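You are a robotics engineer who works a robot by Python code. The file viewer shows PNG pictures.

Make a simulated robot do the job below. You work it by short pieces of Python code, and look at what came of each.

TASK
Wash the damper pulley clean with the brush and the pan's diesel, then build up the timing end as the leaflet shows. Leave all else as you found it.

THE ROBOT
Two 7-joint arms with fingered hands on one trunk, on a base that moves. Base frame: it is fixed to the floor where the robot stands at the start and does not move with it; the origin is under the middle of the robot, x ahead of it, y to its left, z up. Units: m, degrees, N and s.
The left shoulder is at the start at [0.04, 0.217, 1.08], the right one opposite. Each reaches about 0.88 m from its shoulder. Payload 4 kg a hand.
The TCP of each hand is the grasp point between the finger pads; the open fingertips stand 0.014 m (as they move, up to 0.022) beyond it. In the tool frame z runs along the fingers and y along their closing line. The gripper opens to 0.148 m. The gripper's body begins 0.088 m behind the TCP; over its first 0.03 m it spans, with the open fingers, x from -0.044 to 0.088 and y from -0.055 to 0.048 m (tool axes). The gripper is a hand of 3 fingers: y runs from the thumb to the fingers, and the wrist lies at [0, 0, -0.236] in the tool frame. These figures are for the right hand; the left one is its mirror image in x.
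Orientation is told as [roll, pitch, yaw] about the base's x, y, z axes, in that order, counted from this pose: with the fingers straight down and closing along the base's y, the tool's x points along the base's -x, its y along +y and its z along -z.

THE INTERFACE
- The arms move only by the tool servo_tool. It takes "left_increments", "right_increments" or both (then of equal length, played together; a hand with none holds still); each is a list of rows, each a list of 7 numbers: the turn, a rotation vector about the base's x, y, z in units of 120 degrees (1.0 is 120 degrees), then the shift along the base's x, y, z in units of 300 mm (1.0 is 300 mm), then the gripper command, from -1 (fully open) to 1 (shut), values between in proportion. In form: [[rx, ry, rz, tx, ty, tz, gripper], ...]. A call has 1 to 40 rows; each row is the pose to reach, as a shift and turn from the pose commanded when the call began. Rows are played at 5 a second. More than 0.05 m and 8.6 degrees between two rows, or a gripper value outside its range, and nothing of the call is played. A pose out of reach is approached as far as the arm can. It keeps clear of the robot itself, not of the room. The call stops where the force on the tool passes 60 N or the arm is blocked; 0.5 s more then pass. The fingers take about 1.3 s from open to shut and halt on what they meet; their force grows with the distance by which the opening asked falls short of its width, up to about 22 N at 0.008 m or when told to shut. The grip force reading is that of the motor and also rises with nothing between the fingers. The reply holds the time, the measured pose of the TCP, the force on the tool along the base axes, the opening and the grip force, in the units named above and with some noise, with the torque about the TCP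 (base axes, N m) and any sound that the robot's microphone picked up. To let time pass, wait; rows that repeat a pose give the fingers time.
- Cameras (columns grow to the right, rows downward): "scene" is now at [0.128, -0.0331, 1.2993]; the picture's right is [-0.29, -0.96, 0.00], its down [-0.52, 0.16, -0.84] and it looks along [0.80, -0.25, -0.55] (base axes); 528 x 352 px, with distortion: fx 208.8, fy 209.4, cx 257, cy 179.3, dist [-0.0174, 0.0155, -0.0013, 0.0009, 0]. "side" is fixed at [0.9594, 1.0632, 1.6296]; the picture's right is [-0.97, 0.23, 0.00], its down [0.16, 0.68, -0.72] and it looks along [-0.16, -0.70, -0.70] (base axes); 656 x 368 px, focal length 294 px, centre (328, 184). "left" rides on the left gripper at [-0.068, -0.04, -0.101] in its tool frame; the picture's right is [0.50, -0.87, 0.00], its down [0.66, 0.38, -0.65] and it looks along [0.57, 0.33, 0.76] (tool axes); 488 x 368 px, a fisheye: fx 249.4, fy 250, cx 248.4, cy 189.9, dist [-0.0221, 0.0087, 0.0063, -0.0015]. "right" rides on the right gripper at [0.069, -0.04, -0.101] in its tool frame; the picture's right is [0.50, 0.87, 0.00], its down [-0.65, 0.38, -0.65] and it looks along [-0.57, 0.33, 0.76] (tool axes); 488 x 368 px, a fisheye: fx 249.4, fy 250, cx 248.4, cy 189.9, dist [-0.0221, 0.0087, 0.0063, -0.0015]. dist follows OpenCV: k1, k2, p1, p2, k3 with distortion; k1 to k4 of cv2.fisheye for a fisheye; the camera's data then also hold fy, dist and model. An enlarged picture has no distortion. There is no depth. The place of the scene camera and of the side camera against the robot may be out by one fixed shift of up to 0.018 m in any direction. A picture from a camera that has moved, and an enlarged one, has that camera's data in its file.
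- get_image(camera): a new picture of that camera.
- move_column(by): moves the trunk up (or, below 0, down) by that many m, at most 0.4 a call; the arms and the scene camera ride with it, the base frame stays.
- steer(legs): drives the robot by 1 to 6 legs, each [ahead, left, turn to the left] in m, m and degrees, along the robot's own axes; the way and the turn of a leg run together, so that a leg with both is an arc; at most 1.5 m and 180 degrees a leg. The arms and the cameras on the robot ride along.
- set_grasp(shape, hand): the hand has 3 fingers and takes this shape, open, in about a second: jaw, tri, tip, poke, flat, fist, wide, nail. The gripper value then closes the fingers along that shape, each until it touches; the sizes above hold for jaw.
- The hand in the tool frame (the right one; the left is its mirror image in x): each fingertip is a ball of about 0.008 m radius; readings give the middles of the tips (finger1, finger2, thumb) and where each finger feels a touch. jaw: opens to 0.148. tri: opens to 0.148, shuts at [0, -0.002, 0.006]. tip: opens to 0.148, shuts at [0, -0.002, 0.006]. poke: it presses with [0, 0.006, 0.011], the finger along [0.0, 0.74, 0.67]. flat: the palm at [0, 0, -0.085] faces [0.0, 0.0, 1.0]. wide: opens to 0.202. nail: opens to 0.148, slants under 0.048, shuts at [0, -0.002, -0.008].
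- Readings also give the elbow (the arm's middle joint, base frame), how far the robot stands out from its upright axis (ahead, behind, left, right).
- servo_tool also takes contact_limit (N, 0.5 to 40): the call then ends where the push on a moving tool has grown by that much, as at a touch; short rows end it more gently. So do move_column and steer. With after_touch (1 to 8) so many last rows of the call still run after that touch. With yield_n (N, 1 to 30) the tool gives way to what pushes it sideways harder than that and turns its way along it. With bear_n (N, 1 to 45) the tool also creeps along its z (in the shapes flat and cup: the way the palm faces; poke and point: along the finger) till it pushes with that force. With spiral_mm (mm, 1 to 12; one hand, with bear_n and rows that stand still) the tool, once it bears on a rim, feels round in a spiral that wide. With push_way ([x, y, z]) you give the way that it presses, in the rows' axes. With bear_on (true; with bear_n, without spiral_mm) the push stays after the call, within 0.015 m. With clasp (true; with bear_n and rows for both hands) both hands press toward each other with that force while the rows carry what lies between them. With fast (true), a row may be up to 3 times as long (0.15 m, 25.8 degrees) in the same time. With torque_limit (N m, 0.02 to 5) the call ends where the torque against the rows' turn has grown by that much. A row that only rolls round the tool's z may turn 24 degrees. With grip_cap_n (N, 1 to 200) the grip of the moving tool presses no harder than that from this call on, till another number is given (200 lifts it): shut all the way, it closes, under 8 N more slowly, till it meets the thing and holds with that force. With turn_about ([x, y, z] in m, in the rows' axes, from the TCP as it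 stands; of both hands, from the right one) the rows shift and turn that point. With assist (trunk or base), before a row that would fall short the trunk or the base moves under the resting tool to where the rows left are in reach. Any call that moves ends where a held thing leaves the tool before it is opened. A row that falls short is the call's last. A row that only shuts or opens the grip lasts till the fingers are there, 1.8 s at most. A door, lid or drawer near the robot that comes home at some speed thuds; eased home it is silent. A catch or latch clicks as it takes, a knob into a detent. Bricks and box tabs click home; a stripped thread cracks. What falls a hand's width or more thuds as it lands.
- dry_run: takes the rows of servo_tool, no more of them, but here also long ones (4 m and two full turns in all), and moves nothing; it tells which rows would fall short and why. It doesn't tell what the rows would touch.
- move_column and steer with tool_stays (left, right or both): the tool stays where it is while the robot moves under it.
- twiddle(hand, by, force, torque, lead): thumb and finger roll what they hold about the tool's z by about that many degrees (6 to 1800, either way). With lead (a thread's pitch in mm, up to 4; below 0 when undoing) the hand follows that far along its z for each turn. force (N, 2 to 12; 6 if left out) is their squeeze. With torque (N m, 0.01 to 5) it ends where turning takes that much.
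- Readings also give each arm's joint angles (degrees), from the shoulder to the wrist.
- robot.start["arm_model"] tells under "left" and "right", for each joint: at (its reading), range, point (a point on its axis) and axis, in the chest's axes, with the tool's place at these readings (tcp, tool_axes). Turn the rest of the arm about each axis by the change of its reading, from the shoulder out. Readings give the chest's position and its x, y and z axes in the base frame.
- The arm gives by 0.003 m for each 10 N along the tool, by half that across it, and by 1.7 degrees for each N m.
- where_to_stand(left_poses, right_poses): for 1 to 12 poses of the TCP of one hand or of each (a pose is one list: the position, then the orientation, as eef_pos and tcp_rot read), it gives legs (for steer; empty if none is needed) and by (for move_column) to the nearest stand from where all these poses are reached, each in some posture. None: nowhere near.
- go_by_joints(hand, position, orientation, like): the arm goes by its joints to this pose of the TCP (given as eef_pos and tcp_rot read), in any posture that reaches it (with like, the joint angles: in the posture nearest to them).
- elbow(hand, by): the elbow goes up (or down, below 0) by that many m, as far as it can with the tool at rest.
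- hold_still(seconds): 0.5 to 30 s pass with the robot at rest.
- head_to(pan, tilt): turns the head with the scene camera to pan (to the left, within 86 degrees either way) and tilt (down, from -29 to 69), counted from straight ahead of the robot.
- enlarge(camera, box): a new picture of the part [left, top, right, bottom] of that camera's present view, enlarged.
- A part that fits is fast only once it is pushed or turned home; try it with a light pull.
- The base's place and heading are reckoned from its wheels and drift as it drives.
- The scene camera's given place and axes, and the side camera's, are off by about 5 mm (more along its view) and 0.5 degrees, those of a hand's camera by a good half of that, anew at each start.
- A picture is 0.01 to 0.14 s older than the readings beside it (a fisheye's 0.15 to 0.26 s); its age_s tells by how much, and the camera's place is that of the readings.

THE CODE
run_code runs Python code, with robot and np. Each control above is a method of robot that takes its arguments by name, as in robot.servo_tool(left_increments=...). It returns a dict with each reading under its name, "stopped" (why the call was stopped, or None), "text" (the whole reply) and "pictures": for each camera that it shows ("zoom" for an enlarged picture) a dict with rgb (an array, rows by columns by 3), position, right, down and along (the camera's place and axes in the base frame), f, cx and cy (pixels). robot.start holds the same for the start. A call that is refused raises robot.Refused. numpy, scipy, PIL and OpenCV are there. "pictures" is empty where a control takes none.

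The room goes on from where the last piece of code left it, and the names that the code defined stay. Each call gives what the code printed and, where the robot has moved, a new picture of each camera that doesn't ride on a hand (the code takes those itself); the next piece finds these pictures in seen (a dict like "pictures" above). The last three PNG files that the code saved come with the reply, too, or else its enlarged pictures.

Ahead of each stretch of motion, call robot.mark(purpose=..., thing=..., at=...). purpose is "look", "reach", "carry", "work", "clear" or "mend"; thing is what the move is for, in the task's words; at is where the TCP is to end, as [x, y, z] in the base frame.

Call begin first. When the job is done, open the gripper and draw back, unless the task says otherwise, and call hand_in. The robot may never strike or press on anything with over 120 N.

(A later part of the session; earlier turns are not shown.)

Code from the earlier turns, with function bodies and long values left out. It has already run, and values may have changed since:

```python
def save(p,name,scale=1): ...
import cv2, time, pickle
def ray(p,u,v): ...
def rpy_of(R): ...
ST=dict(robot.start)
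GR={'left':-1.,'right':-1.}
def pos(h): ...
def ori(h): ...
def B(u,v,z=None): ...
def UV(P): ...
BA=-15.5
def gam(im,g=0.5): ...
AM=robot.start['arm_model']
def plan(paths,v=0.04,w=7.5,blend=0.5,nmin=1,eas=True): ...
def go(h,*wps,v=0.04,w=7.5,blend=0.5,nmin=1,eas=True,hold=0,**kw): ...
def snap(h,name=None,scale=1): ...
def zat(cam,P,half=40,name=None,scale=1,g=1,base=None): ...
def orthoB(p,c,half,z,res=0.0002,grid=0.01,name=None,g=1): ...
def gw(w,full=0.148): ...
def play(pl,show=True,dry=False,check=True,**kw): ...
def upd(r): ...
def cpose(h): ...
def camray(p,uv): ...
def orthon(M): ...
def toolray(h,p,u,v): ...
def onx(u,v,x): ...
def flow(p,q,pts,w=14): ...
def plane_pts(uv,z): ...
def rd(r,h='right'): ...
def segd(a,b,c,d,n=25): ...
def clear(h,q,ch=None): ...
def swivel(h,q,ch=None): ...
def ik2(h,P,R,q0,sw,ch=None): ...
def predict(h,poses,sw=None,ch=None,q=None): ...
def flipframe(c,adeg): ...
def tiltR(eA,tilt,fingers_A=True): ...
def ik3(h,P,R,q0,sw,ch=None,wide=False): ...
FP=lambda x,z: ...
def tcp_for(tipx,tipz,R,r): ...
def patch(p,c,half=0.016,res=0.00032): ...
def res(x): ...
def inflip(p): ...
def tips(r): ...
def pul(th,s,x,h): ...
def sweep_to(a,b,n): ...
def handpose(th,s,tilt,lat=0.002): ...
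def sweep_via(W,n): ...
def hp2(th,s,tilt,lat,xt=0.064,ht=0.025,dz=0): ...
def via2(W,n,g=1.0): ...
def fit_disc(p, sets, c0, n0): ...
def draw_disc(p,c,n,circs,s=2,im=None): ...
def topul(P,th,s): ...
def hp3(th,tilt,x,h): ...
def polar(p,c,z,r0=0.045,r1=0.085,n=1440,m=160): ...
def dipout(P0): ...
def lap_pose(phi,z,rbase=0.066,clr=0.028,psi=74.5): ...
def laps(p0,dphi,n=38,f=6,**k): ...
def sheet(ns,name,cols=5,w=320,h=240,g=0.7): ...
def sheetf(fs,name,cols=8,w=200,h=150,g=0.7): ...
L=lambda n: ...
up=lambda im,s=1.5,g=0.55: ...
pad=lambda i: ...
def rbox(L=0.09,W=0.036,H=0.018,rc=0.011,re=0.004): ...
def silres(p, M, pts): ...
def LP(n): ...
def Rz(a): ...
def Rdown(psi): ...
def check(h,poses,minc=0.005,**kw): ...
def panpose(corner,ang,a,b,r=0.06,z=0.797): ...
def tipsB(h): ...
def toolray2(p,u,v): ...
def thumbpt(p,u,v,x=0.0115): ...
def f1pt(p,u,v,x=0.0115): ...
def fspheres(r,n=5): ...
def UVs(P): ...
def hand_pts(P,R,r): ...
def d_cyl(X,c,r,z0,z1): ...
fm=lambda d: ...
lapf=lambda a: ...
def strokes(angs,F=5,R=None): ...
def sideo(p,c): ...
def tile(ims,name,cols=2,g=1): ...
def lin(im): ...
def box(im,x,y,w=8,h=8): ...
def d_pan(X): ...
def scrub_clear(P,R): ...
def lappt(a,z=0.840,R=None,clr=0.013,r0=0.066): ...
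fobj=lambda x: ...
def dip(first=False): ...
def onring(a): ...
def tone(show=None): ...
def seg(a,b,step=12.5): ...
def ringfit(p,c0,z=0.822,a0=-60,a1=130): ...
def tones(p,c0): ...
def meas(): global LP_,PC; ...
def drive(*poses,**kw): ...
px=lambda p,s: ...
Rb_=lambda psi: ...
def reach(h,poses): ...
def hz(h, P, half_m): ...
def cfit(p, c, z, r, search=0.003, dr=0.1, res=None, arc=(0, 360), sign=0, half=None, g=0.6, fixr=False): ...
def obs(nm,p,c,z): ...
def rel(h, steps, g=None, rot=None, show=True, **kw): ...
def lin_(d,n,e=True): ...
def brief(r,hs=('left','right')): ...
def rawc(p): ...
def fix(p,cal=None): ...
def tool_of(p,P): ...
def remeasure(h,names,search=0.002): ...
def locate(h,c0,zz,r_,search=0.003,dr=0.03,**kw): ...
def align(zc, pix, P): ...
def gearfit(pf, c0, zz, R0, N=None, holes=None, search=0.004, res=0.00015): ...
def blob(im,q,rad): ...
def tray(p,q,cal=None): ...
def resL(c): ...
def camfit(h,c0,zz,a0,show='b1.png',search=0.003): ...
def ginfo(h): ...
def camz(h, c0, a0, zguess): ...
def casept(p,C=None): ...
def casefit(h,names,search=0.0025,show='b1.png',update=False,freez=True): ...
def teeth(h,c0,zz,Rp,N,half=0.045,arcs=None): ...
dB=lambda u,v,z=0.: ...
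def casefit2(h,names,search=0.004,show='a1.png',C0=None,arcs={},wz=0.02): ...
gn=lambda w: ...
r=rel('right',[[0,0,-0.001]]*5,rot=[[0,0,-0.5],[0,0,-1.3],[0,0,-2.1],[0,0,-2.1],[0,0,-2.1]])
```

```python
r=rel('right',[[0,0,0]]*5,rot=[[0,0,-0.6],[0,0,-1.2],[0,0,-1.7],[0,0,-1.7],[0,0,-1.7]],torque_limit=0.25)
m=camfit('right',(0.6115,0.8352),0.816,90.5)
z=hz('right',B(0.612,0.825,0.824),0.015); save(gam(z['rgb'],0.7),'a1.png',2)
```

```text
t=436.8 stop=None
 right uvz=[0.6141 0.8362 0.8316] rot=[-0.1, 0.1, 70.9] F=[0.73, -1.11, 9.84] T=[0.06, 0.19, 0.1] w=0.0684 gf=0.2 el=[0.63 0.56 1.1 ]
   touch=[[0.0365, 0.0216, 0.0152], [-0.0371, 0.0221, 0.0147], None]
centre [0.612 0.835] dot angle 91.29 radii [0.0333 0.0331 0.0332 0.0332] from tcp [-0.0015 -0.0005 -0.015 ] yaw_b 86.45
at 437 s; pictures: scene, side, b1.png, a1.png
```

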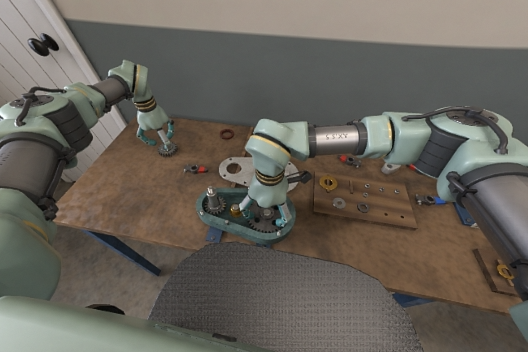

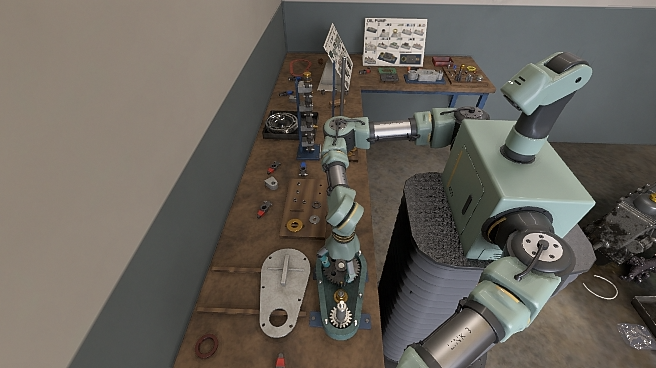

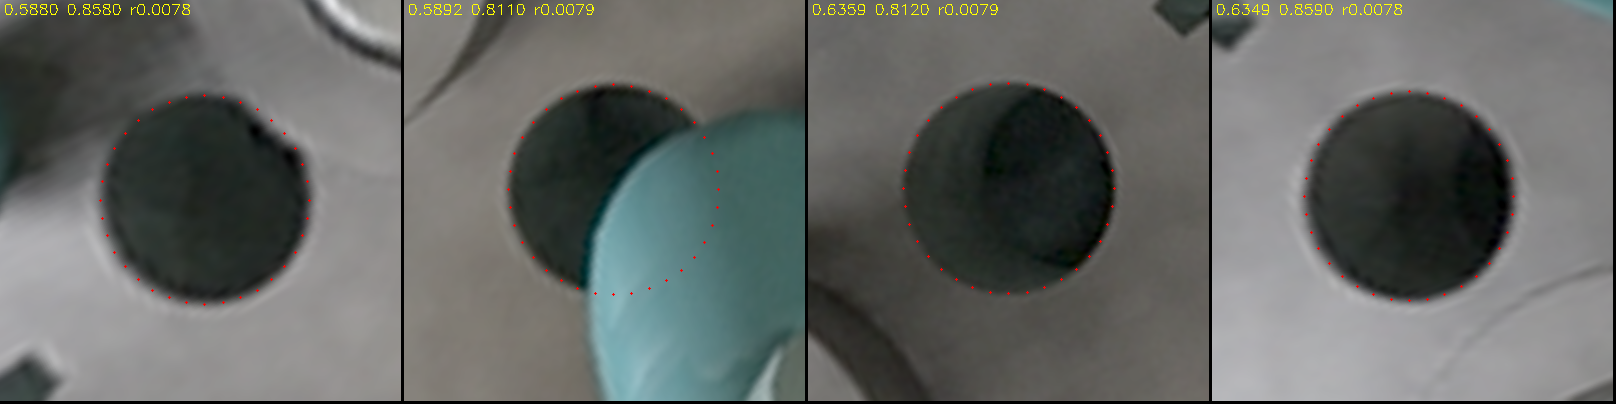

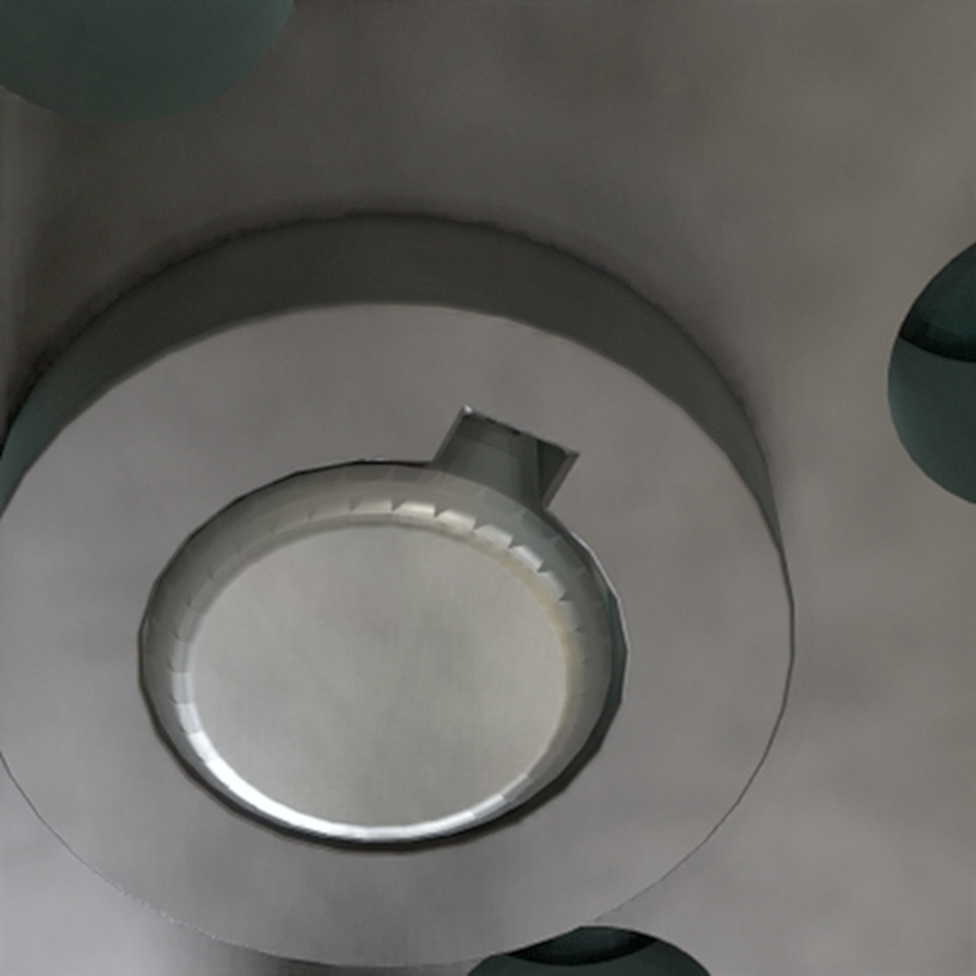

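```python
r=rel('right',[[0,0,0]]*4,rot=[[0,0,-0.6],[0,0,-1.2],[0,0,-1.2],[0,0,-1.2]],torque_limit=0.25)
m=camfit('right',(0.612,0.835),0.816,90.5,show=None)
mi=locate('left',(0.835,1.256),0.7765,0.0148,search=0.004,dr=0.05)
z=hz('left',B(0.835,1.256,0.773),0.045); zf=fix(z)
tile([orthoB(zf,(0.835,1.256),0.045,0.773,res=0.0001,grid=0.01,g=0.9),mi['ov']],'a1.png',2); print(UV(zf['tcp']))
```

```text
t=437.8 stop=None
 right uvz=[0.6145 0.8372 0.8309] rot=[0.0, -0.2, 69.5] F=[-0.32, -0.58, 8.64] T=[0.09, 0.14, 0.05] w=0.0684 gf=0.2 el=[0.63 0.56 1.1 ]
   touch=[[0.0382, 0.0198, 0.0152], [-0.0373, 0.0223, 0.0142], None]
centre [0.6105 0.8354] dot angle 91.10 radii [0.0332 0.0332 0.0332 0.0333] from tcp [-0.0013 -0.0005 -0.0155] yaw_b 85.01
at [0.8353 1.2529] r 0.0151 from tcp uvz [ 0.002  -0.0023 -0.0251] tool [ 0.0019 -0.0023  0.0251]
[0.8333 1.2551 0.8016]
at 438 s; pictures: scene, side, a1.png
```

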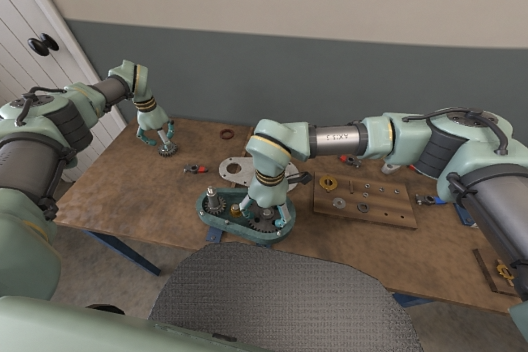

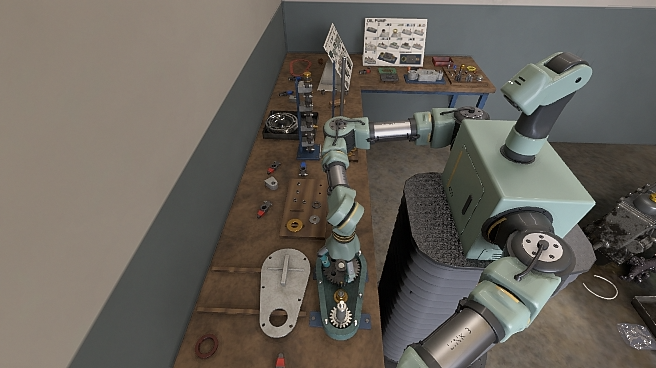

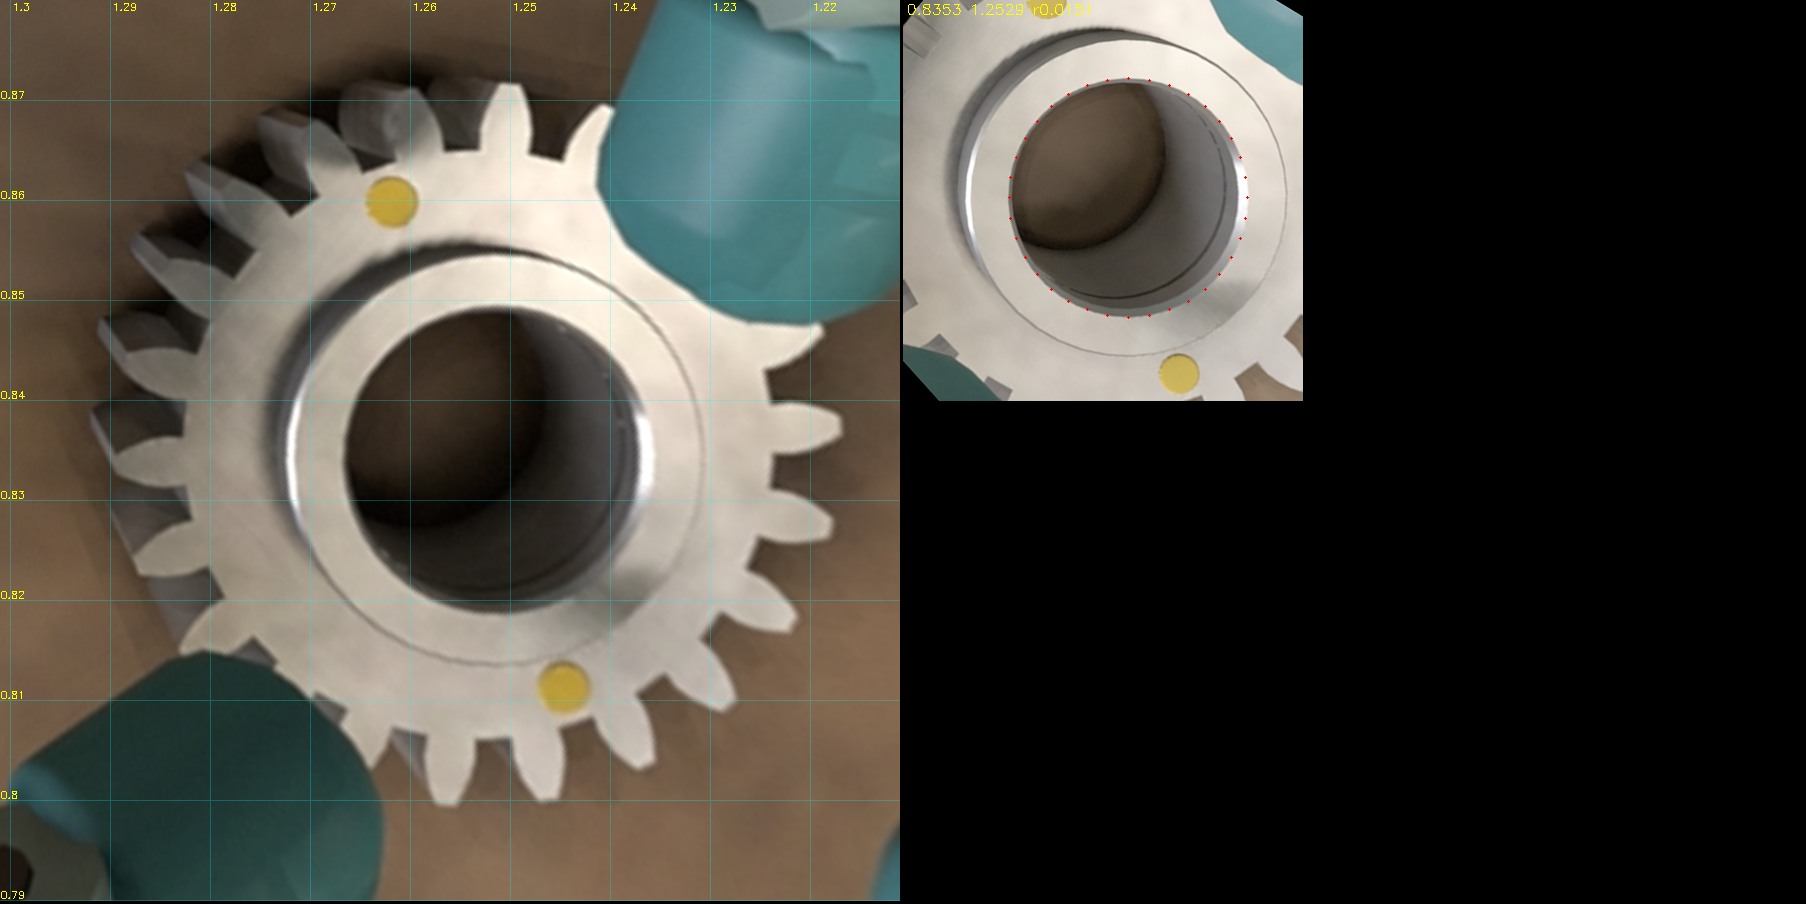

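```python
print(ST['right_joint angles'],AM['right']['range'])
for psi in (60,125,180):
    predict('right',[(B(0.78,0.661,0.83),Rb_(psi)),(B(0.613,0.983,0.93),Rb_(psi-90))])
predict('right',[(B(0.71,0.559,0.80),Rb_(90))])
predict('left',[(B(0.613,0.922,0.93),Rb_(-30)),(B(0.613,0.922,0.82),Rb_(-30))])
zs=zat('side',B(0.75,0.6,0.79)+np.array([0,0,0.0145]),(45,30),'a3.png',g=0.7,scale=2)
```

```text
[83.7, 5.2, -97.5, 105.2, -129.7, 100.8, 73.9] [[-66.0, 170.0], [-23.0, 147.0], [-147.0, 147.0], [2.0, 144.0], [-164.0, 164.0], [-164.0, 164.0], [-172.0, 172.0]]
[0.78  0.661 0.83 ] q [  83.   24.  -93.   81. -126.  100.   57.] err 0.000 sw 2 el [0.61 0.45 1.1 ] (np.float64(0.104), 'hand-bench')
[0.613 0.983 0.93 ] q [  86.  -18.  -82.   78. -138.  122.  172.] err 0.000 sw -10 el [0.6  0.71 1.13] (np.float64(0.204), 'hand-bench')
[0.78  0.661 0.83 ] q [  83.   24.  -93.   81. -126.  100.   -8.] err 0.000 sw 2 el [0.61 0.45 1.1 ] (np.float64(0.104), 'hand-bench')
[0.613 0.983 0.93 ] q [  93.  -17.  -89.   78. -123.  110.  114.] err 0.000 sw 2 el [0.6  0.7  1.16] (np.float64(0.204), 'hand-bench')
[0.78  0.661 0.83 ] q [  83.   24.  -93.   81. -126.  100.  -63.] err 0.000 sw 2 el [0.61 0.45 1.1 ] (np.float64(0.104), 'hand-bench')
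[0.613 0.983 0.93 ] q [  93.  -17.  -89.   78. -123.  110.   59.] err 0.000 sw 2 el [0.6  0.7  1.16] (np.float64(0.204), 'hand-bench')
[0.71  0.559 0.8  ] q [  77.   43.  -92.  101. -131.   98.   29.] err 0.000 sw 2 el [0.54 0.34 1.08] (np.float64(0.074), 'hand-bench')
[0.613 0.922 0.93 ] q [  95.   38.  -93.  126. -120.  107.  -65.] err 0.000 sw 3 el [0.58 1.2  1.17] (np.float64(0.204), 'hand-bench')
[0.613 0.922 0.82 ] q [  81.   37.  -98.  124. -134.  100.  -63.] err 0.000 sw 3 el [0.58 1.2  1.09] (np.float64(0.094), 'hand-bench')
at 438 s; pictures: a3.png
```

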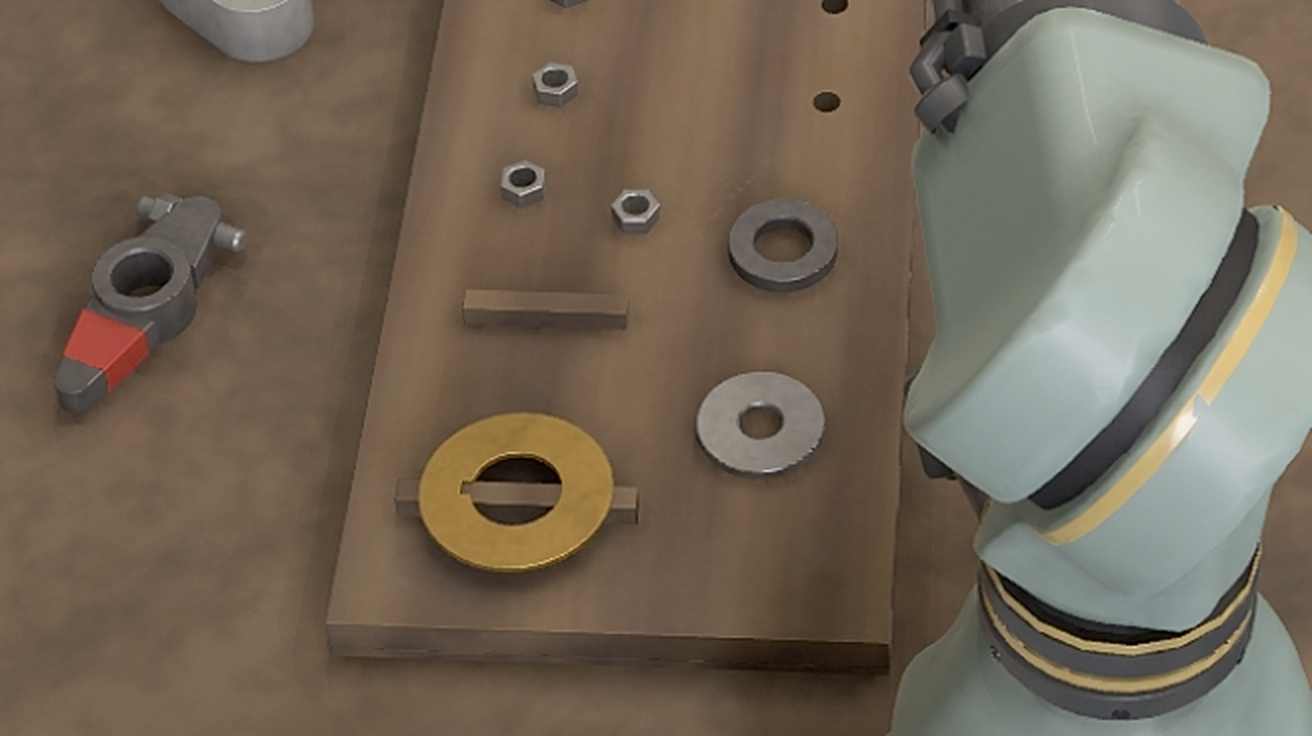

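```python
robot.mark(purpose='reach',thing='idler gear',at=list(B(0.836,1.2537,0.774)))
Pl,Rl0=cpose('left'); Pr,Rr0=cpose('right')
pl=plan({'right':[(Pr+[0,0,0.05],Rr0,GR['right']),(B(0.72,0.72,0.89),Rb_(140),gw(0.075)),(B(0.78,0.661,0.825),Rb_(180),gw(0.075))],
         'left':[(Pl+dB(0.0027,-0.0014,-0.010),Rl0,gn(0.046)),(Pl+dB(0.0027,-0.0014,-0.019),Rl0,gn(0.046))]})
for h in pl: pl[h]+=[pl[h][-1]]*3
r=play(pl); ginfo('left')
mi=locate('left',(0.836,1.2537),0.778,0.0150,search=0.004,dr=0.05)
save(gam(hz('left',B(0.836,1.2537,0.775),0.04)['rgb'],0.9),'a1.png',2)
```

```text
t=441.7 stop=None
 right uvz=[0.7795 0.6614 0.8264] rot=[0.2, -0.1, 164.3] F=[-0.15, -0.09, -0.28] T=[-0.01, -0.01, -0.03] w=0.0737 gf=0.1 el=[0.61 0.45 1.15]
 left uvz=[0.8353 1.255  0.7812] rot=[-0.1, 0.3, 64.5] F=[-0.05, 0.09, 0.01] T=[-0.02, -0.02, 0.0] w=0.049 gf=0.0 el=[0.56 1.21 1.08]
  tips [[-0.0281, 0.0152, -0.0081], [0.0266, 0.0153, -0.0088], [-0.0001, -0.0325, -0.0083]]
at [0.8344 1.2529] r 0.0150 from tcp uvz [-0.0002 -0.0027 -0.0054] tool [ 0.0026 -0.0002  0.0054]
at 442 s; pictures: scene, side, a1.png
```

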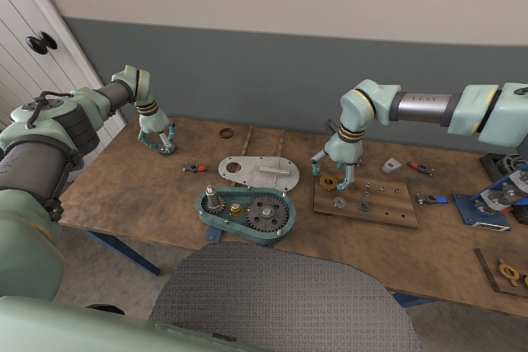

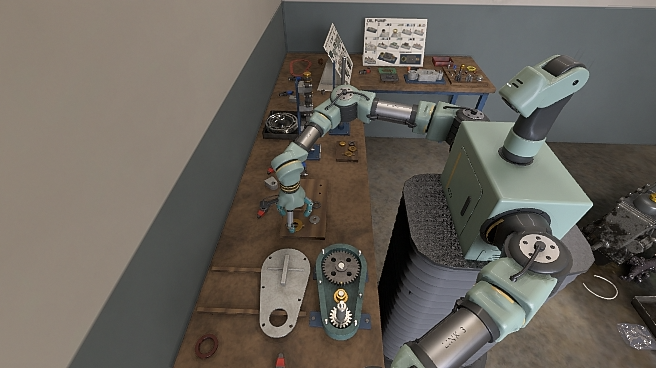

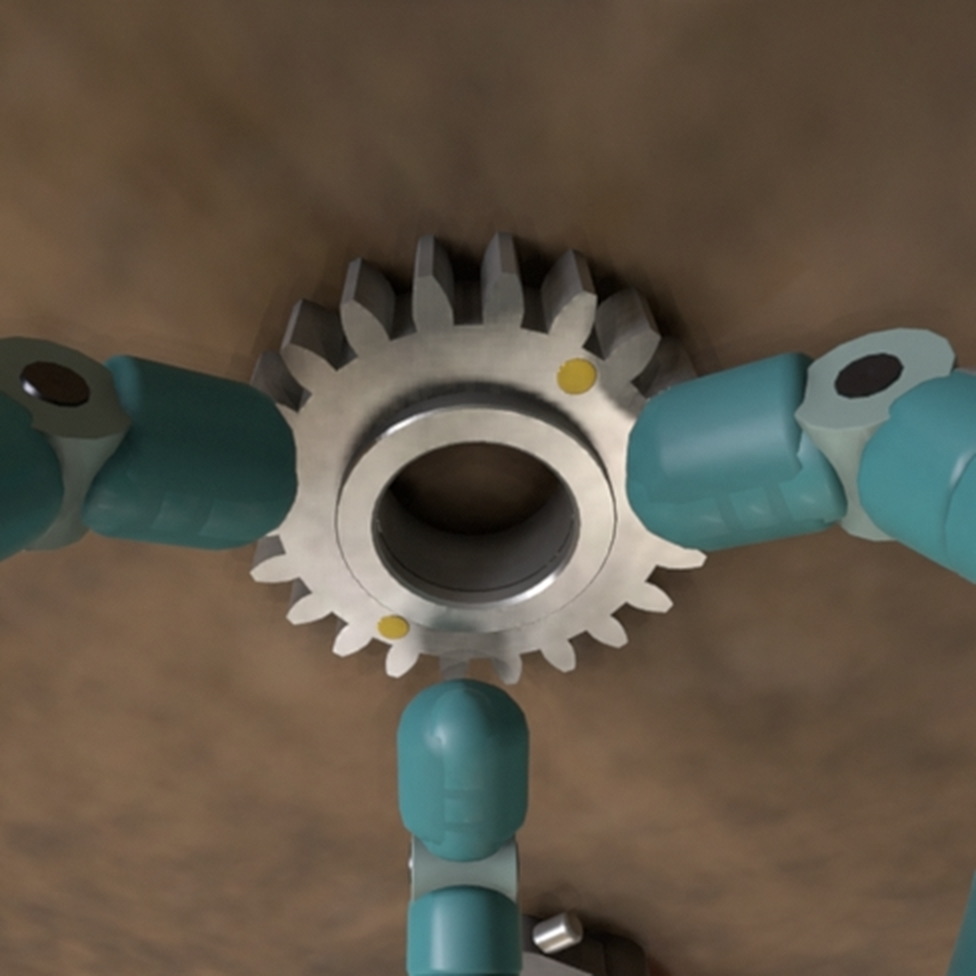

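```python
r=rel('left',[dB(0,-0.002,-0.002),dB(0,-0.0023,-0.005),dB(0,-0.0023,-0.008),dB(0,-0.0023,-0.011),dB(0,-0.0023,-0.014)],contact_limit=2.5)
r=rel('left',[[0,0,0]],g=1.0,grip_cap_n=12,bear_n=3); ginfo('left')
save(gam(hz('left',B(0.836,1.2537,0.775),0.04)['rgb'],0.9),'a1.png',2)
```

```text
t=443.3 stop=stopped in row 5 (left hand): the force on the tool changed by as much as w
 left uvz=[0.8359 1.2519 0.7742] rot=[0.0, 0.3, 64.5] F=[0.2, 0.6, 1.1] T=[0.06, 0.01, -0.03] w=0.0485 gf=0.1 el=[0.56 1.21 1.07]
   touch=[[-0.0235, 0.014, 0.0003], None, None]
t=444.4 stop=None
 left uvz=[0.8356 1.2517 0.7734] rot=[-0.1, 0.3, 64.5] F=[-0.7, -0.8, 2.6] T=[-0.01, 0.01, -0.01] w=0.0351 gf=5.5 el=[0.56 1.21 1.07]
   touch=[[-0.0185, 0.0093, -0.0019], [0.0161, 0.0084, -0.003], [-0.0008, -0.0202, -0.0019]]
  tips [[-0.0214, 0.013, -0.0087], [0.0199, 0.0108, -0.0091], [-0.0001, -0.0259, -0.0081]]
at 444 s; pictures: scene, side, a1.png
```

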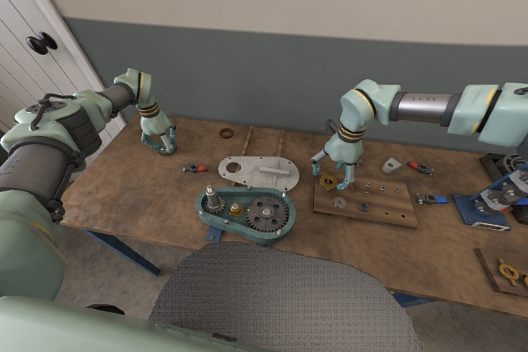

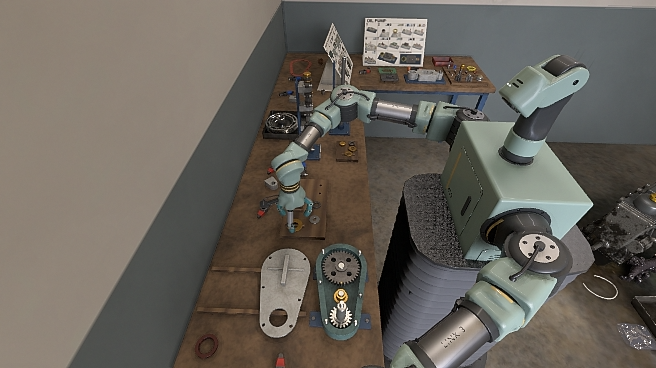

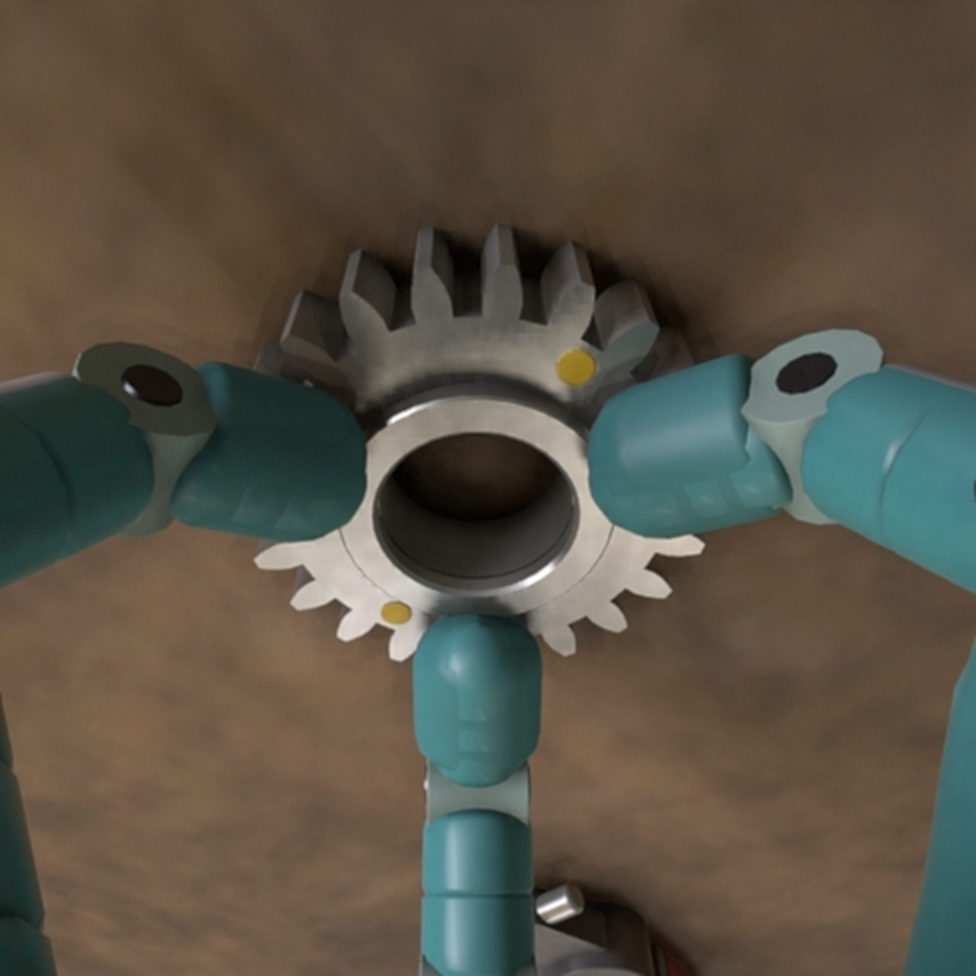

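```python
robot.mark(purpose='carry',thing='idler gear',at=list(B(0.613,0.922,0.816)))
r=rel('left',[[0,0,0.0005],[0,0,0.002],[0,0,0.004],[0,0,0.007],[0,0,0.007],[0,0,0.007],[0,0,0.007]],g=1.0); ginfo('left'); print(r.get('heard'))
save(gam(hz('left',pos('left'),0.04)['rgb'],0.9),'a1.png',2)
```

```text
t=446.2 stop=None
 left uvz=[0.8356 1.2531 0.7793] rot=[0.0, 0.3, 64.5] F=[0.13, -0.08, -2.99] T=[-0.01, 0.02, -0.01] w=0.0324 gf=11.7 el=[0.56 1.22 1.08]
   touch=[[-0.019, 0.0073, -0.0002], [0.0158, 0.0088, -0.0011], [-0.001, -0.0211, -0.0016]]
  tips [[-0.0215, 0.0123, -0.0079], [0.0205, 0.0126, -0.008], [-0.0001, -0.0259, -0.0081]]
None
at 446 s; pictures: scene, side, a1.png
```

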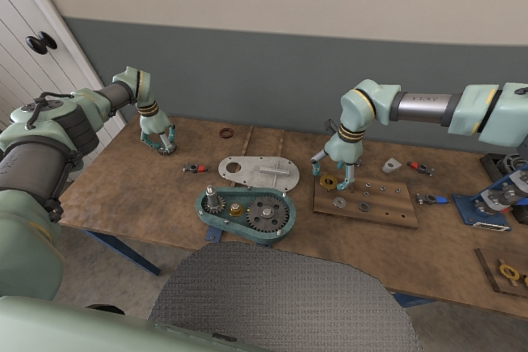

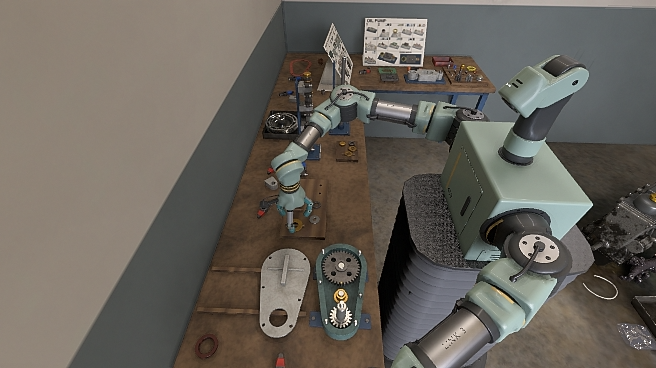

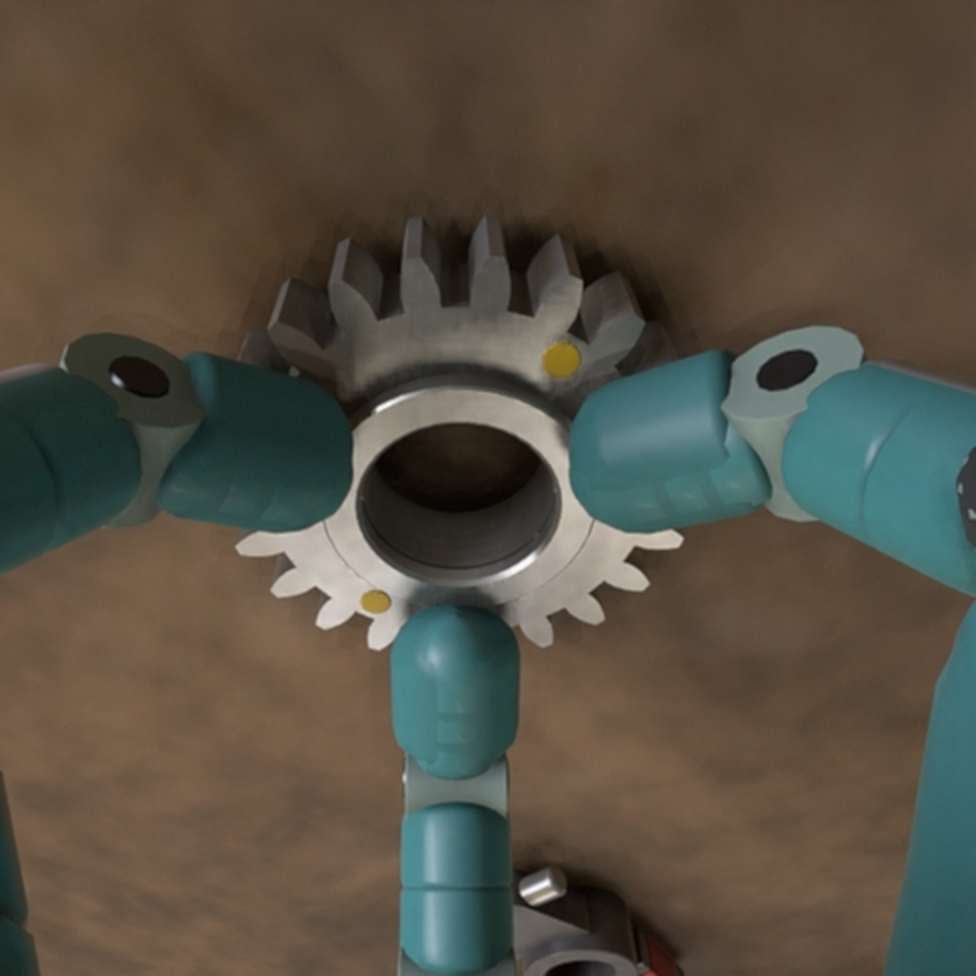

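```python
def ydots(z,minA=60):
    im=z['rgb'].astype(float); s=(np.minimum(im[...,0],im[...,1]*1.15)-im[...,2])/(im.max(2)+20); hue=im[...,1]/(im[...,0]+1)
    mk=((s>0.33)&(hue>0.68)&(im[...,0]>70)).astype(np.uint8); mk=cv2.morphologyEx(mk,cv2.MORPH_OPEN,np.ones((3,3)))
    n,lab,st,cen=cv2.connectedComponentsWithStats(mk); return [(cen[i],st[i,4]) for i in range(1,n) if st[i,4]>minA]
def toolpts(zf,pix,tz):
    out=[]
    for q in pix:
        o=zf['Rt'].T@(zf['position']-zf['tcp']); rr=ray(zf,*q); rr=rr[1] if isinstance(rr,tuple) else rr; d=zf['Rt'].T@rr; out.append(o+d*(tz-o[2])/d[2])
    return np.array(out)
def idots():
    z=hz('left',pos('left'),0.04); zf=fix(z); D=ydots(z); P=toolpts(zf,[d[0] for d in D],0.0012); print([d[1] for d in D],P.round(5).tolist(),'span %.5f'%np.linalg.norm(P[0]-P[1])); return P
P0=idots()
r=upd(robot.hold_still(seconds=1.5)); brief(r,('left',)); P1=idots()
```

```text
[np.int32(289), np.int32(129)] [[-0.01365, -0.02343, 0.0012], [0.01021, 0.02105, 0.0012]] span 0.05047
t=447.7 stop=None
 left uvz=[0.8357 1.2529 0.7794] rot=[0.0, 0.3, 64.5] F=[-0.09, 0.05, -3.07] T=[-0.01, 0.0, 0.0] w=0.0321 gf=11.6 el=[0.56 1.22 1.08]
   touch=[[-0.0191, 0.009, -0.0007], [0.0162, 0.0095, -0.0012], [-0.0008, -0.0209, -0.0001]]
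[np.int32(285), np.int32(136)] [[-0.01398, -0.02332, 0.0012], [0.01035, 0.02117, 0.0012]] span 0.05070
at 448 s; pictures: scene, side, 1110_zoom.png, 1113_zoom.png
```

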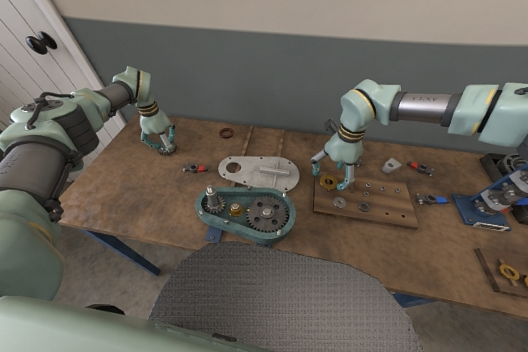

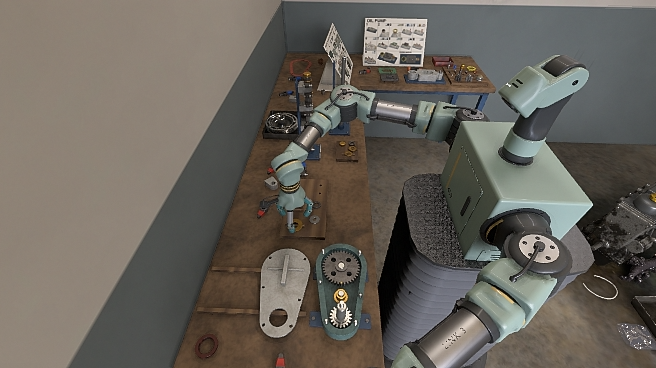

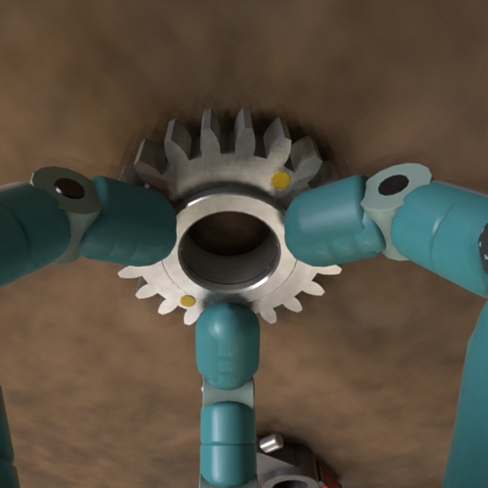

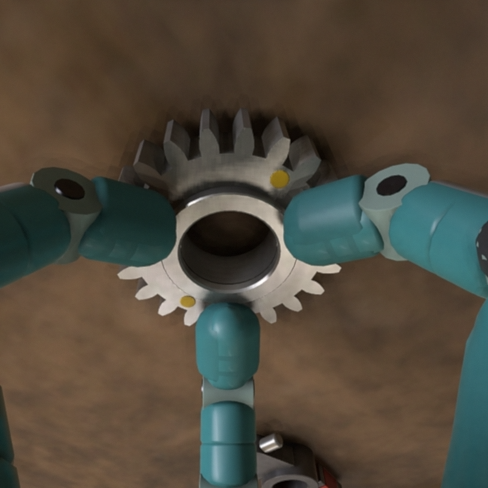

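```python
def bang(vec): q=UV(np.r_[vec[:2],0]); return np.degrees(np.arctan2(q[1],q[0]))
Rl=ori('left'); a=bang(Rl@(P1[0]-P1[1])); psi0=rpy_of(Rl)[2]-BA; psi=psi0+(-89.8-a); print(a,psi0,psi)
ct=P1.mean(0); tgt=B(0.6125,0.9235,0.848)-Rb_(psi)@np.array([ct[0],ct[1],0]); print(UV(tgt))
r=go('left',(B(0.833,1.25,0.81),Rb_(psi0-2),1),(B(0.77,1.05,0.875),Rb_(25),1),(B(0.69,0.915,0.895),Rb_(psi),1),(B(0.62,0.912,0.89),Rb_(psi),1),(tgt,Rb_(psi),1),hold=3)
P1=idots()
C=casefit2('left',['crank','cam','dowB','stFL','stFR'],search=0.003,C0=dict(c=np.array([0.613,0.837]),a=90.4,z=0.829))
save(gam(snap('left')['rgb'],0.7),'a2.png',2)
```

```text
18.666130375136476 80.0 -28.466130375136473
[0.6114 0.9253 0.848 ]
t=453.3 stop=None
 left uvz=[0.6116 0.924  0.8477] rot=[-0.1, -0.2, -43.6] F=[-0.03, -0.34, -3.16] T=[0.0, 0.03, 0.02] w=0.0318 gf=12.3 el=[0.57 1.2  1.12]
   touch=[[-0.018, 0.0076, -0.0001], [0.0158, 0.0094, 0.0002], [-0.0009, -0.0216, 0.0]]
[np.int32(278), np.int32(306), np.int32(397), np.int32(69), np.int32(95), np.int32(129), np.int32(65)] [[-0.0299, -0.03391, 0.0012], [-0.01409, -0.02361, 0.0012], [-0.00775, -0.00524, 0.0012], [0.01075, 0.02028, 0.0012], [0.0814, -0.01099, 0.0012], [0.10302, -0.03335, 0.0012], [0.09881, -0.01029, 0.0012]] span 0.01887
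case [0.6136 0.8368] a 90.14 z 0.8291 res mm [0.85 0.23 1.34 0.64 0.56] tcp [0.6108 0.925  0.849 ]
at 453 s; pictures: scene, side, a1.png, a2.png
```

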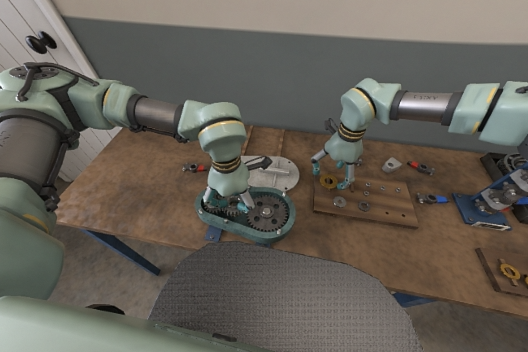

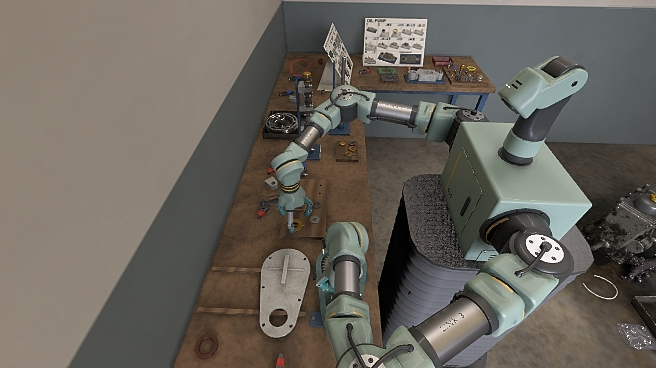

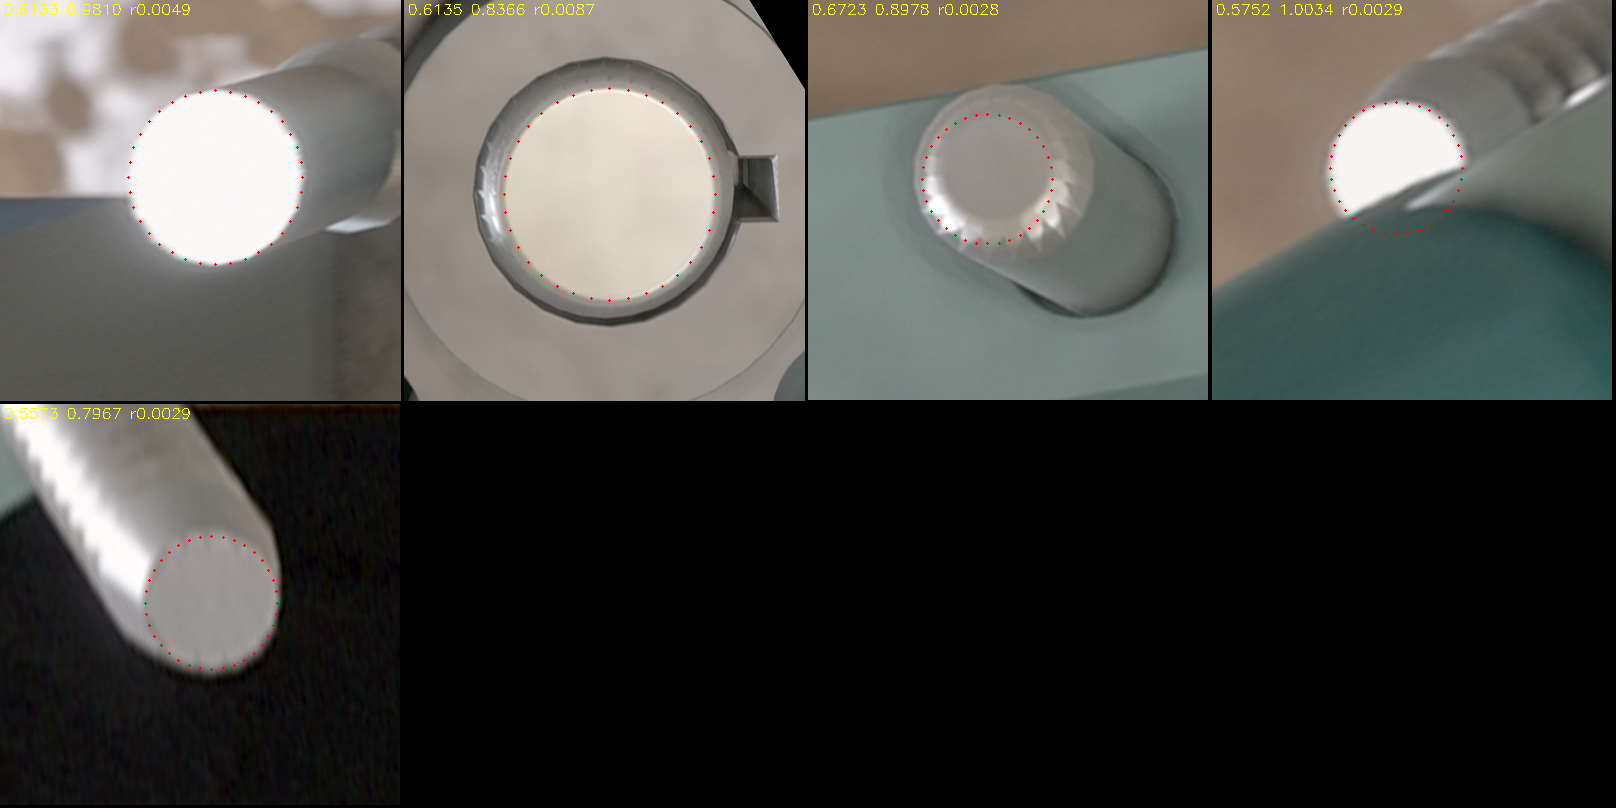

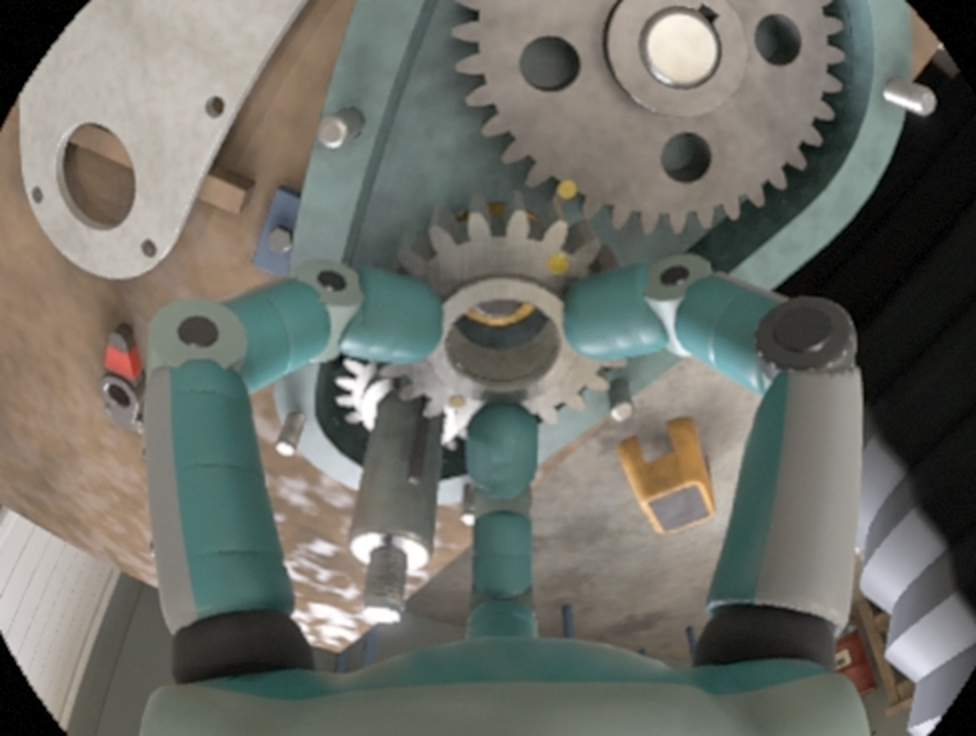

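```python
zf=fix(snap('left')); zt=zf['tcp'][2]
m=locate('left',(0.612,0.923),zt+0.0022,0.0150,search=0.003,dr=0.04)
z=hz('left',B(0.612,0.91,0.83),0.055); zf=fix(z)
i1=orthoB(zf,(0.613,0.92),(0.04,0.045),zt-0.0018,res=0.0001,grid=0.01,g=0.7)
i2=orthoB(zf,(0.613,0.88),(0.04,0.045),C['z']-0.0125,res=0.0001,grid=0.01,g=0.7)
tile([i1,i2],'a1.png',2); save(m['ov'],'a2.png'); print(ST['t'])
mc=camfit('left',(0.6135,0.8368),C['z']-0.0125,91,show=None)
```

```text
at [0.6111 0.9232] r 0.0146 from tcp uvz [ 0.0003 -0.0018  0.0022] tool [-0.0011 -0.0015 -0.0022]
453.3
centre [0.6129 0.8361] dot angle 91.36 radii [0.0331 0.0333 0.0331 0.0333] from tcp [ 0.0021 -0.0889 -0.0325] yaw_b -28.16
at 453 s; pictures: a1.png, a2.png
```

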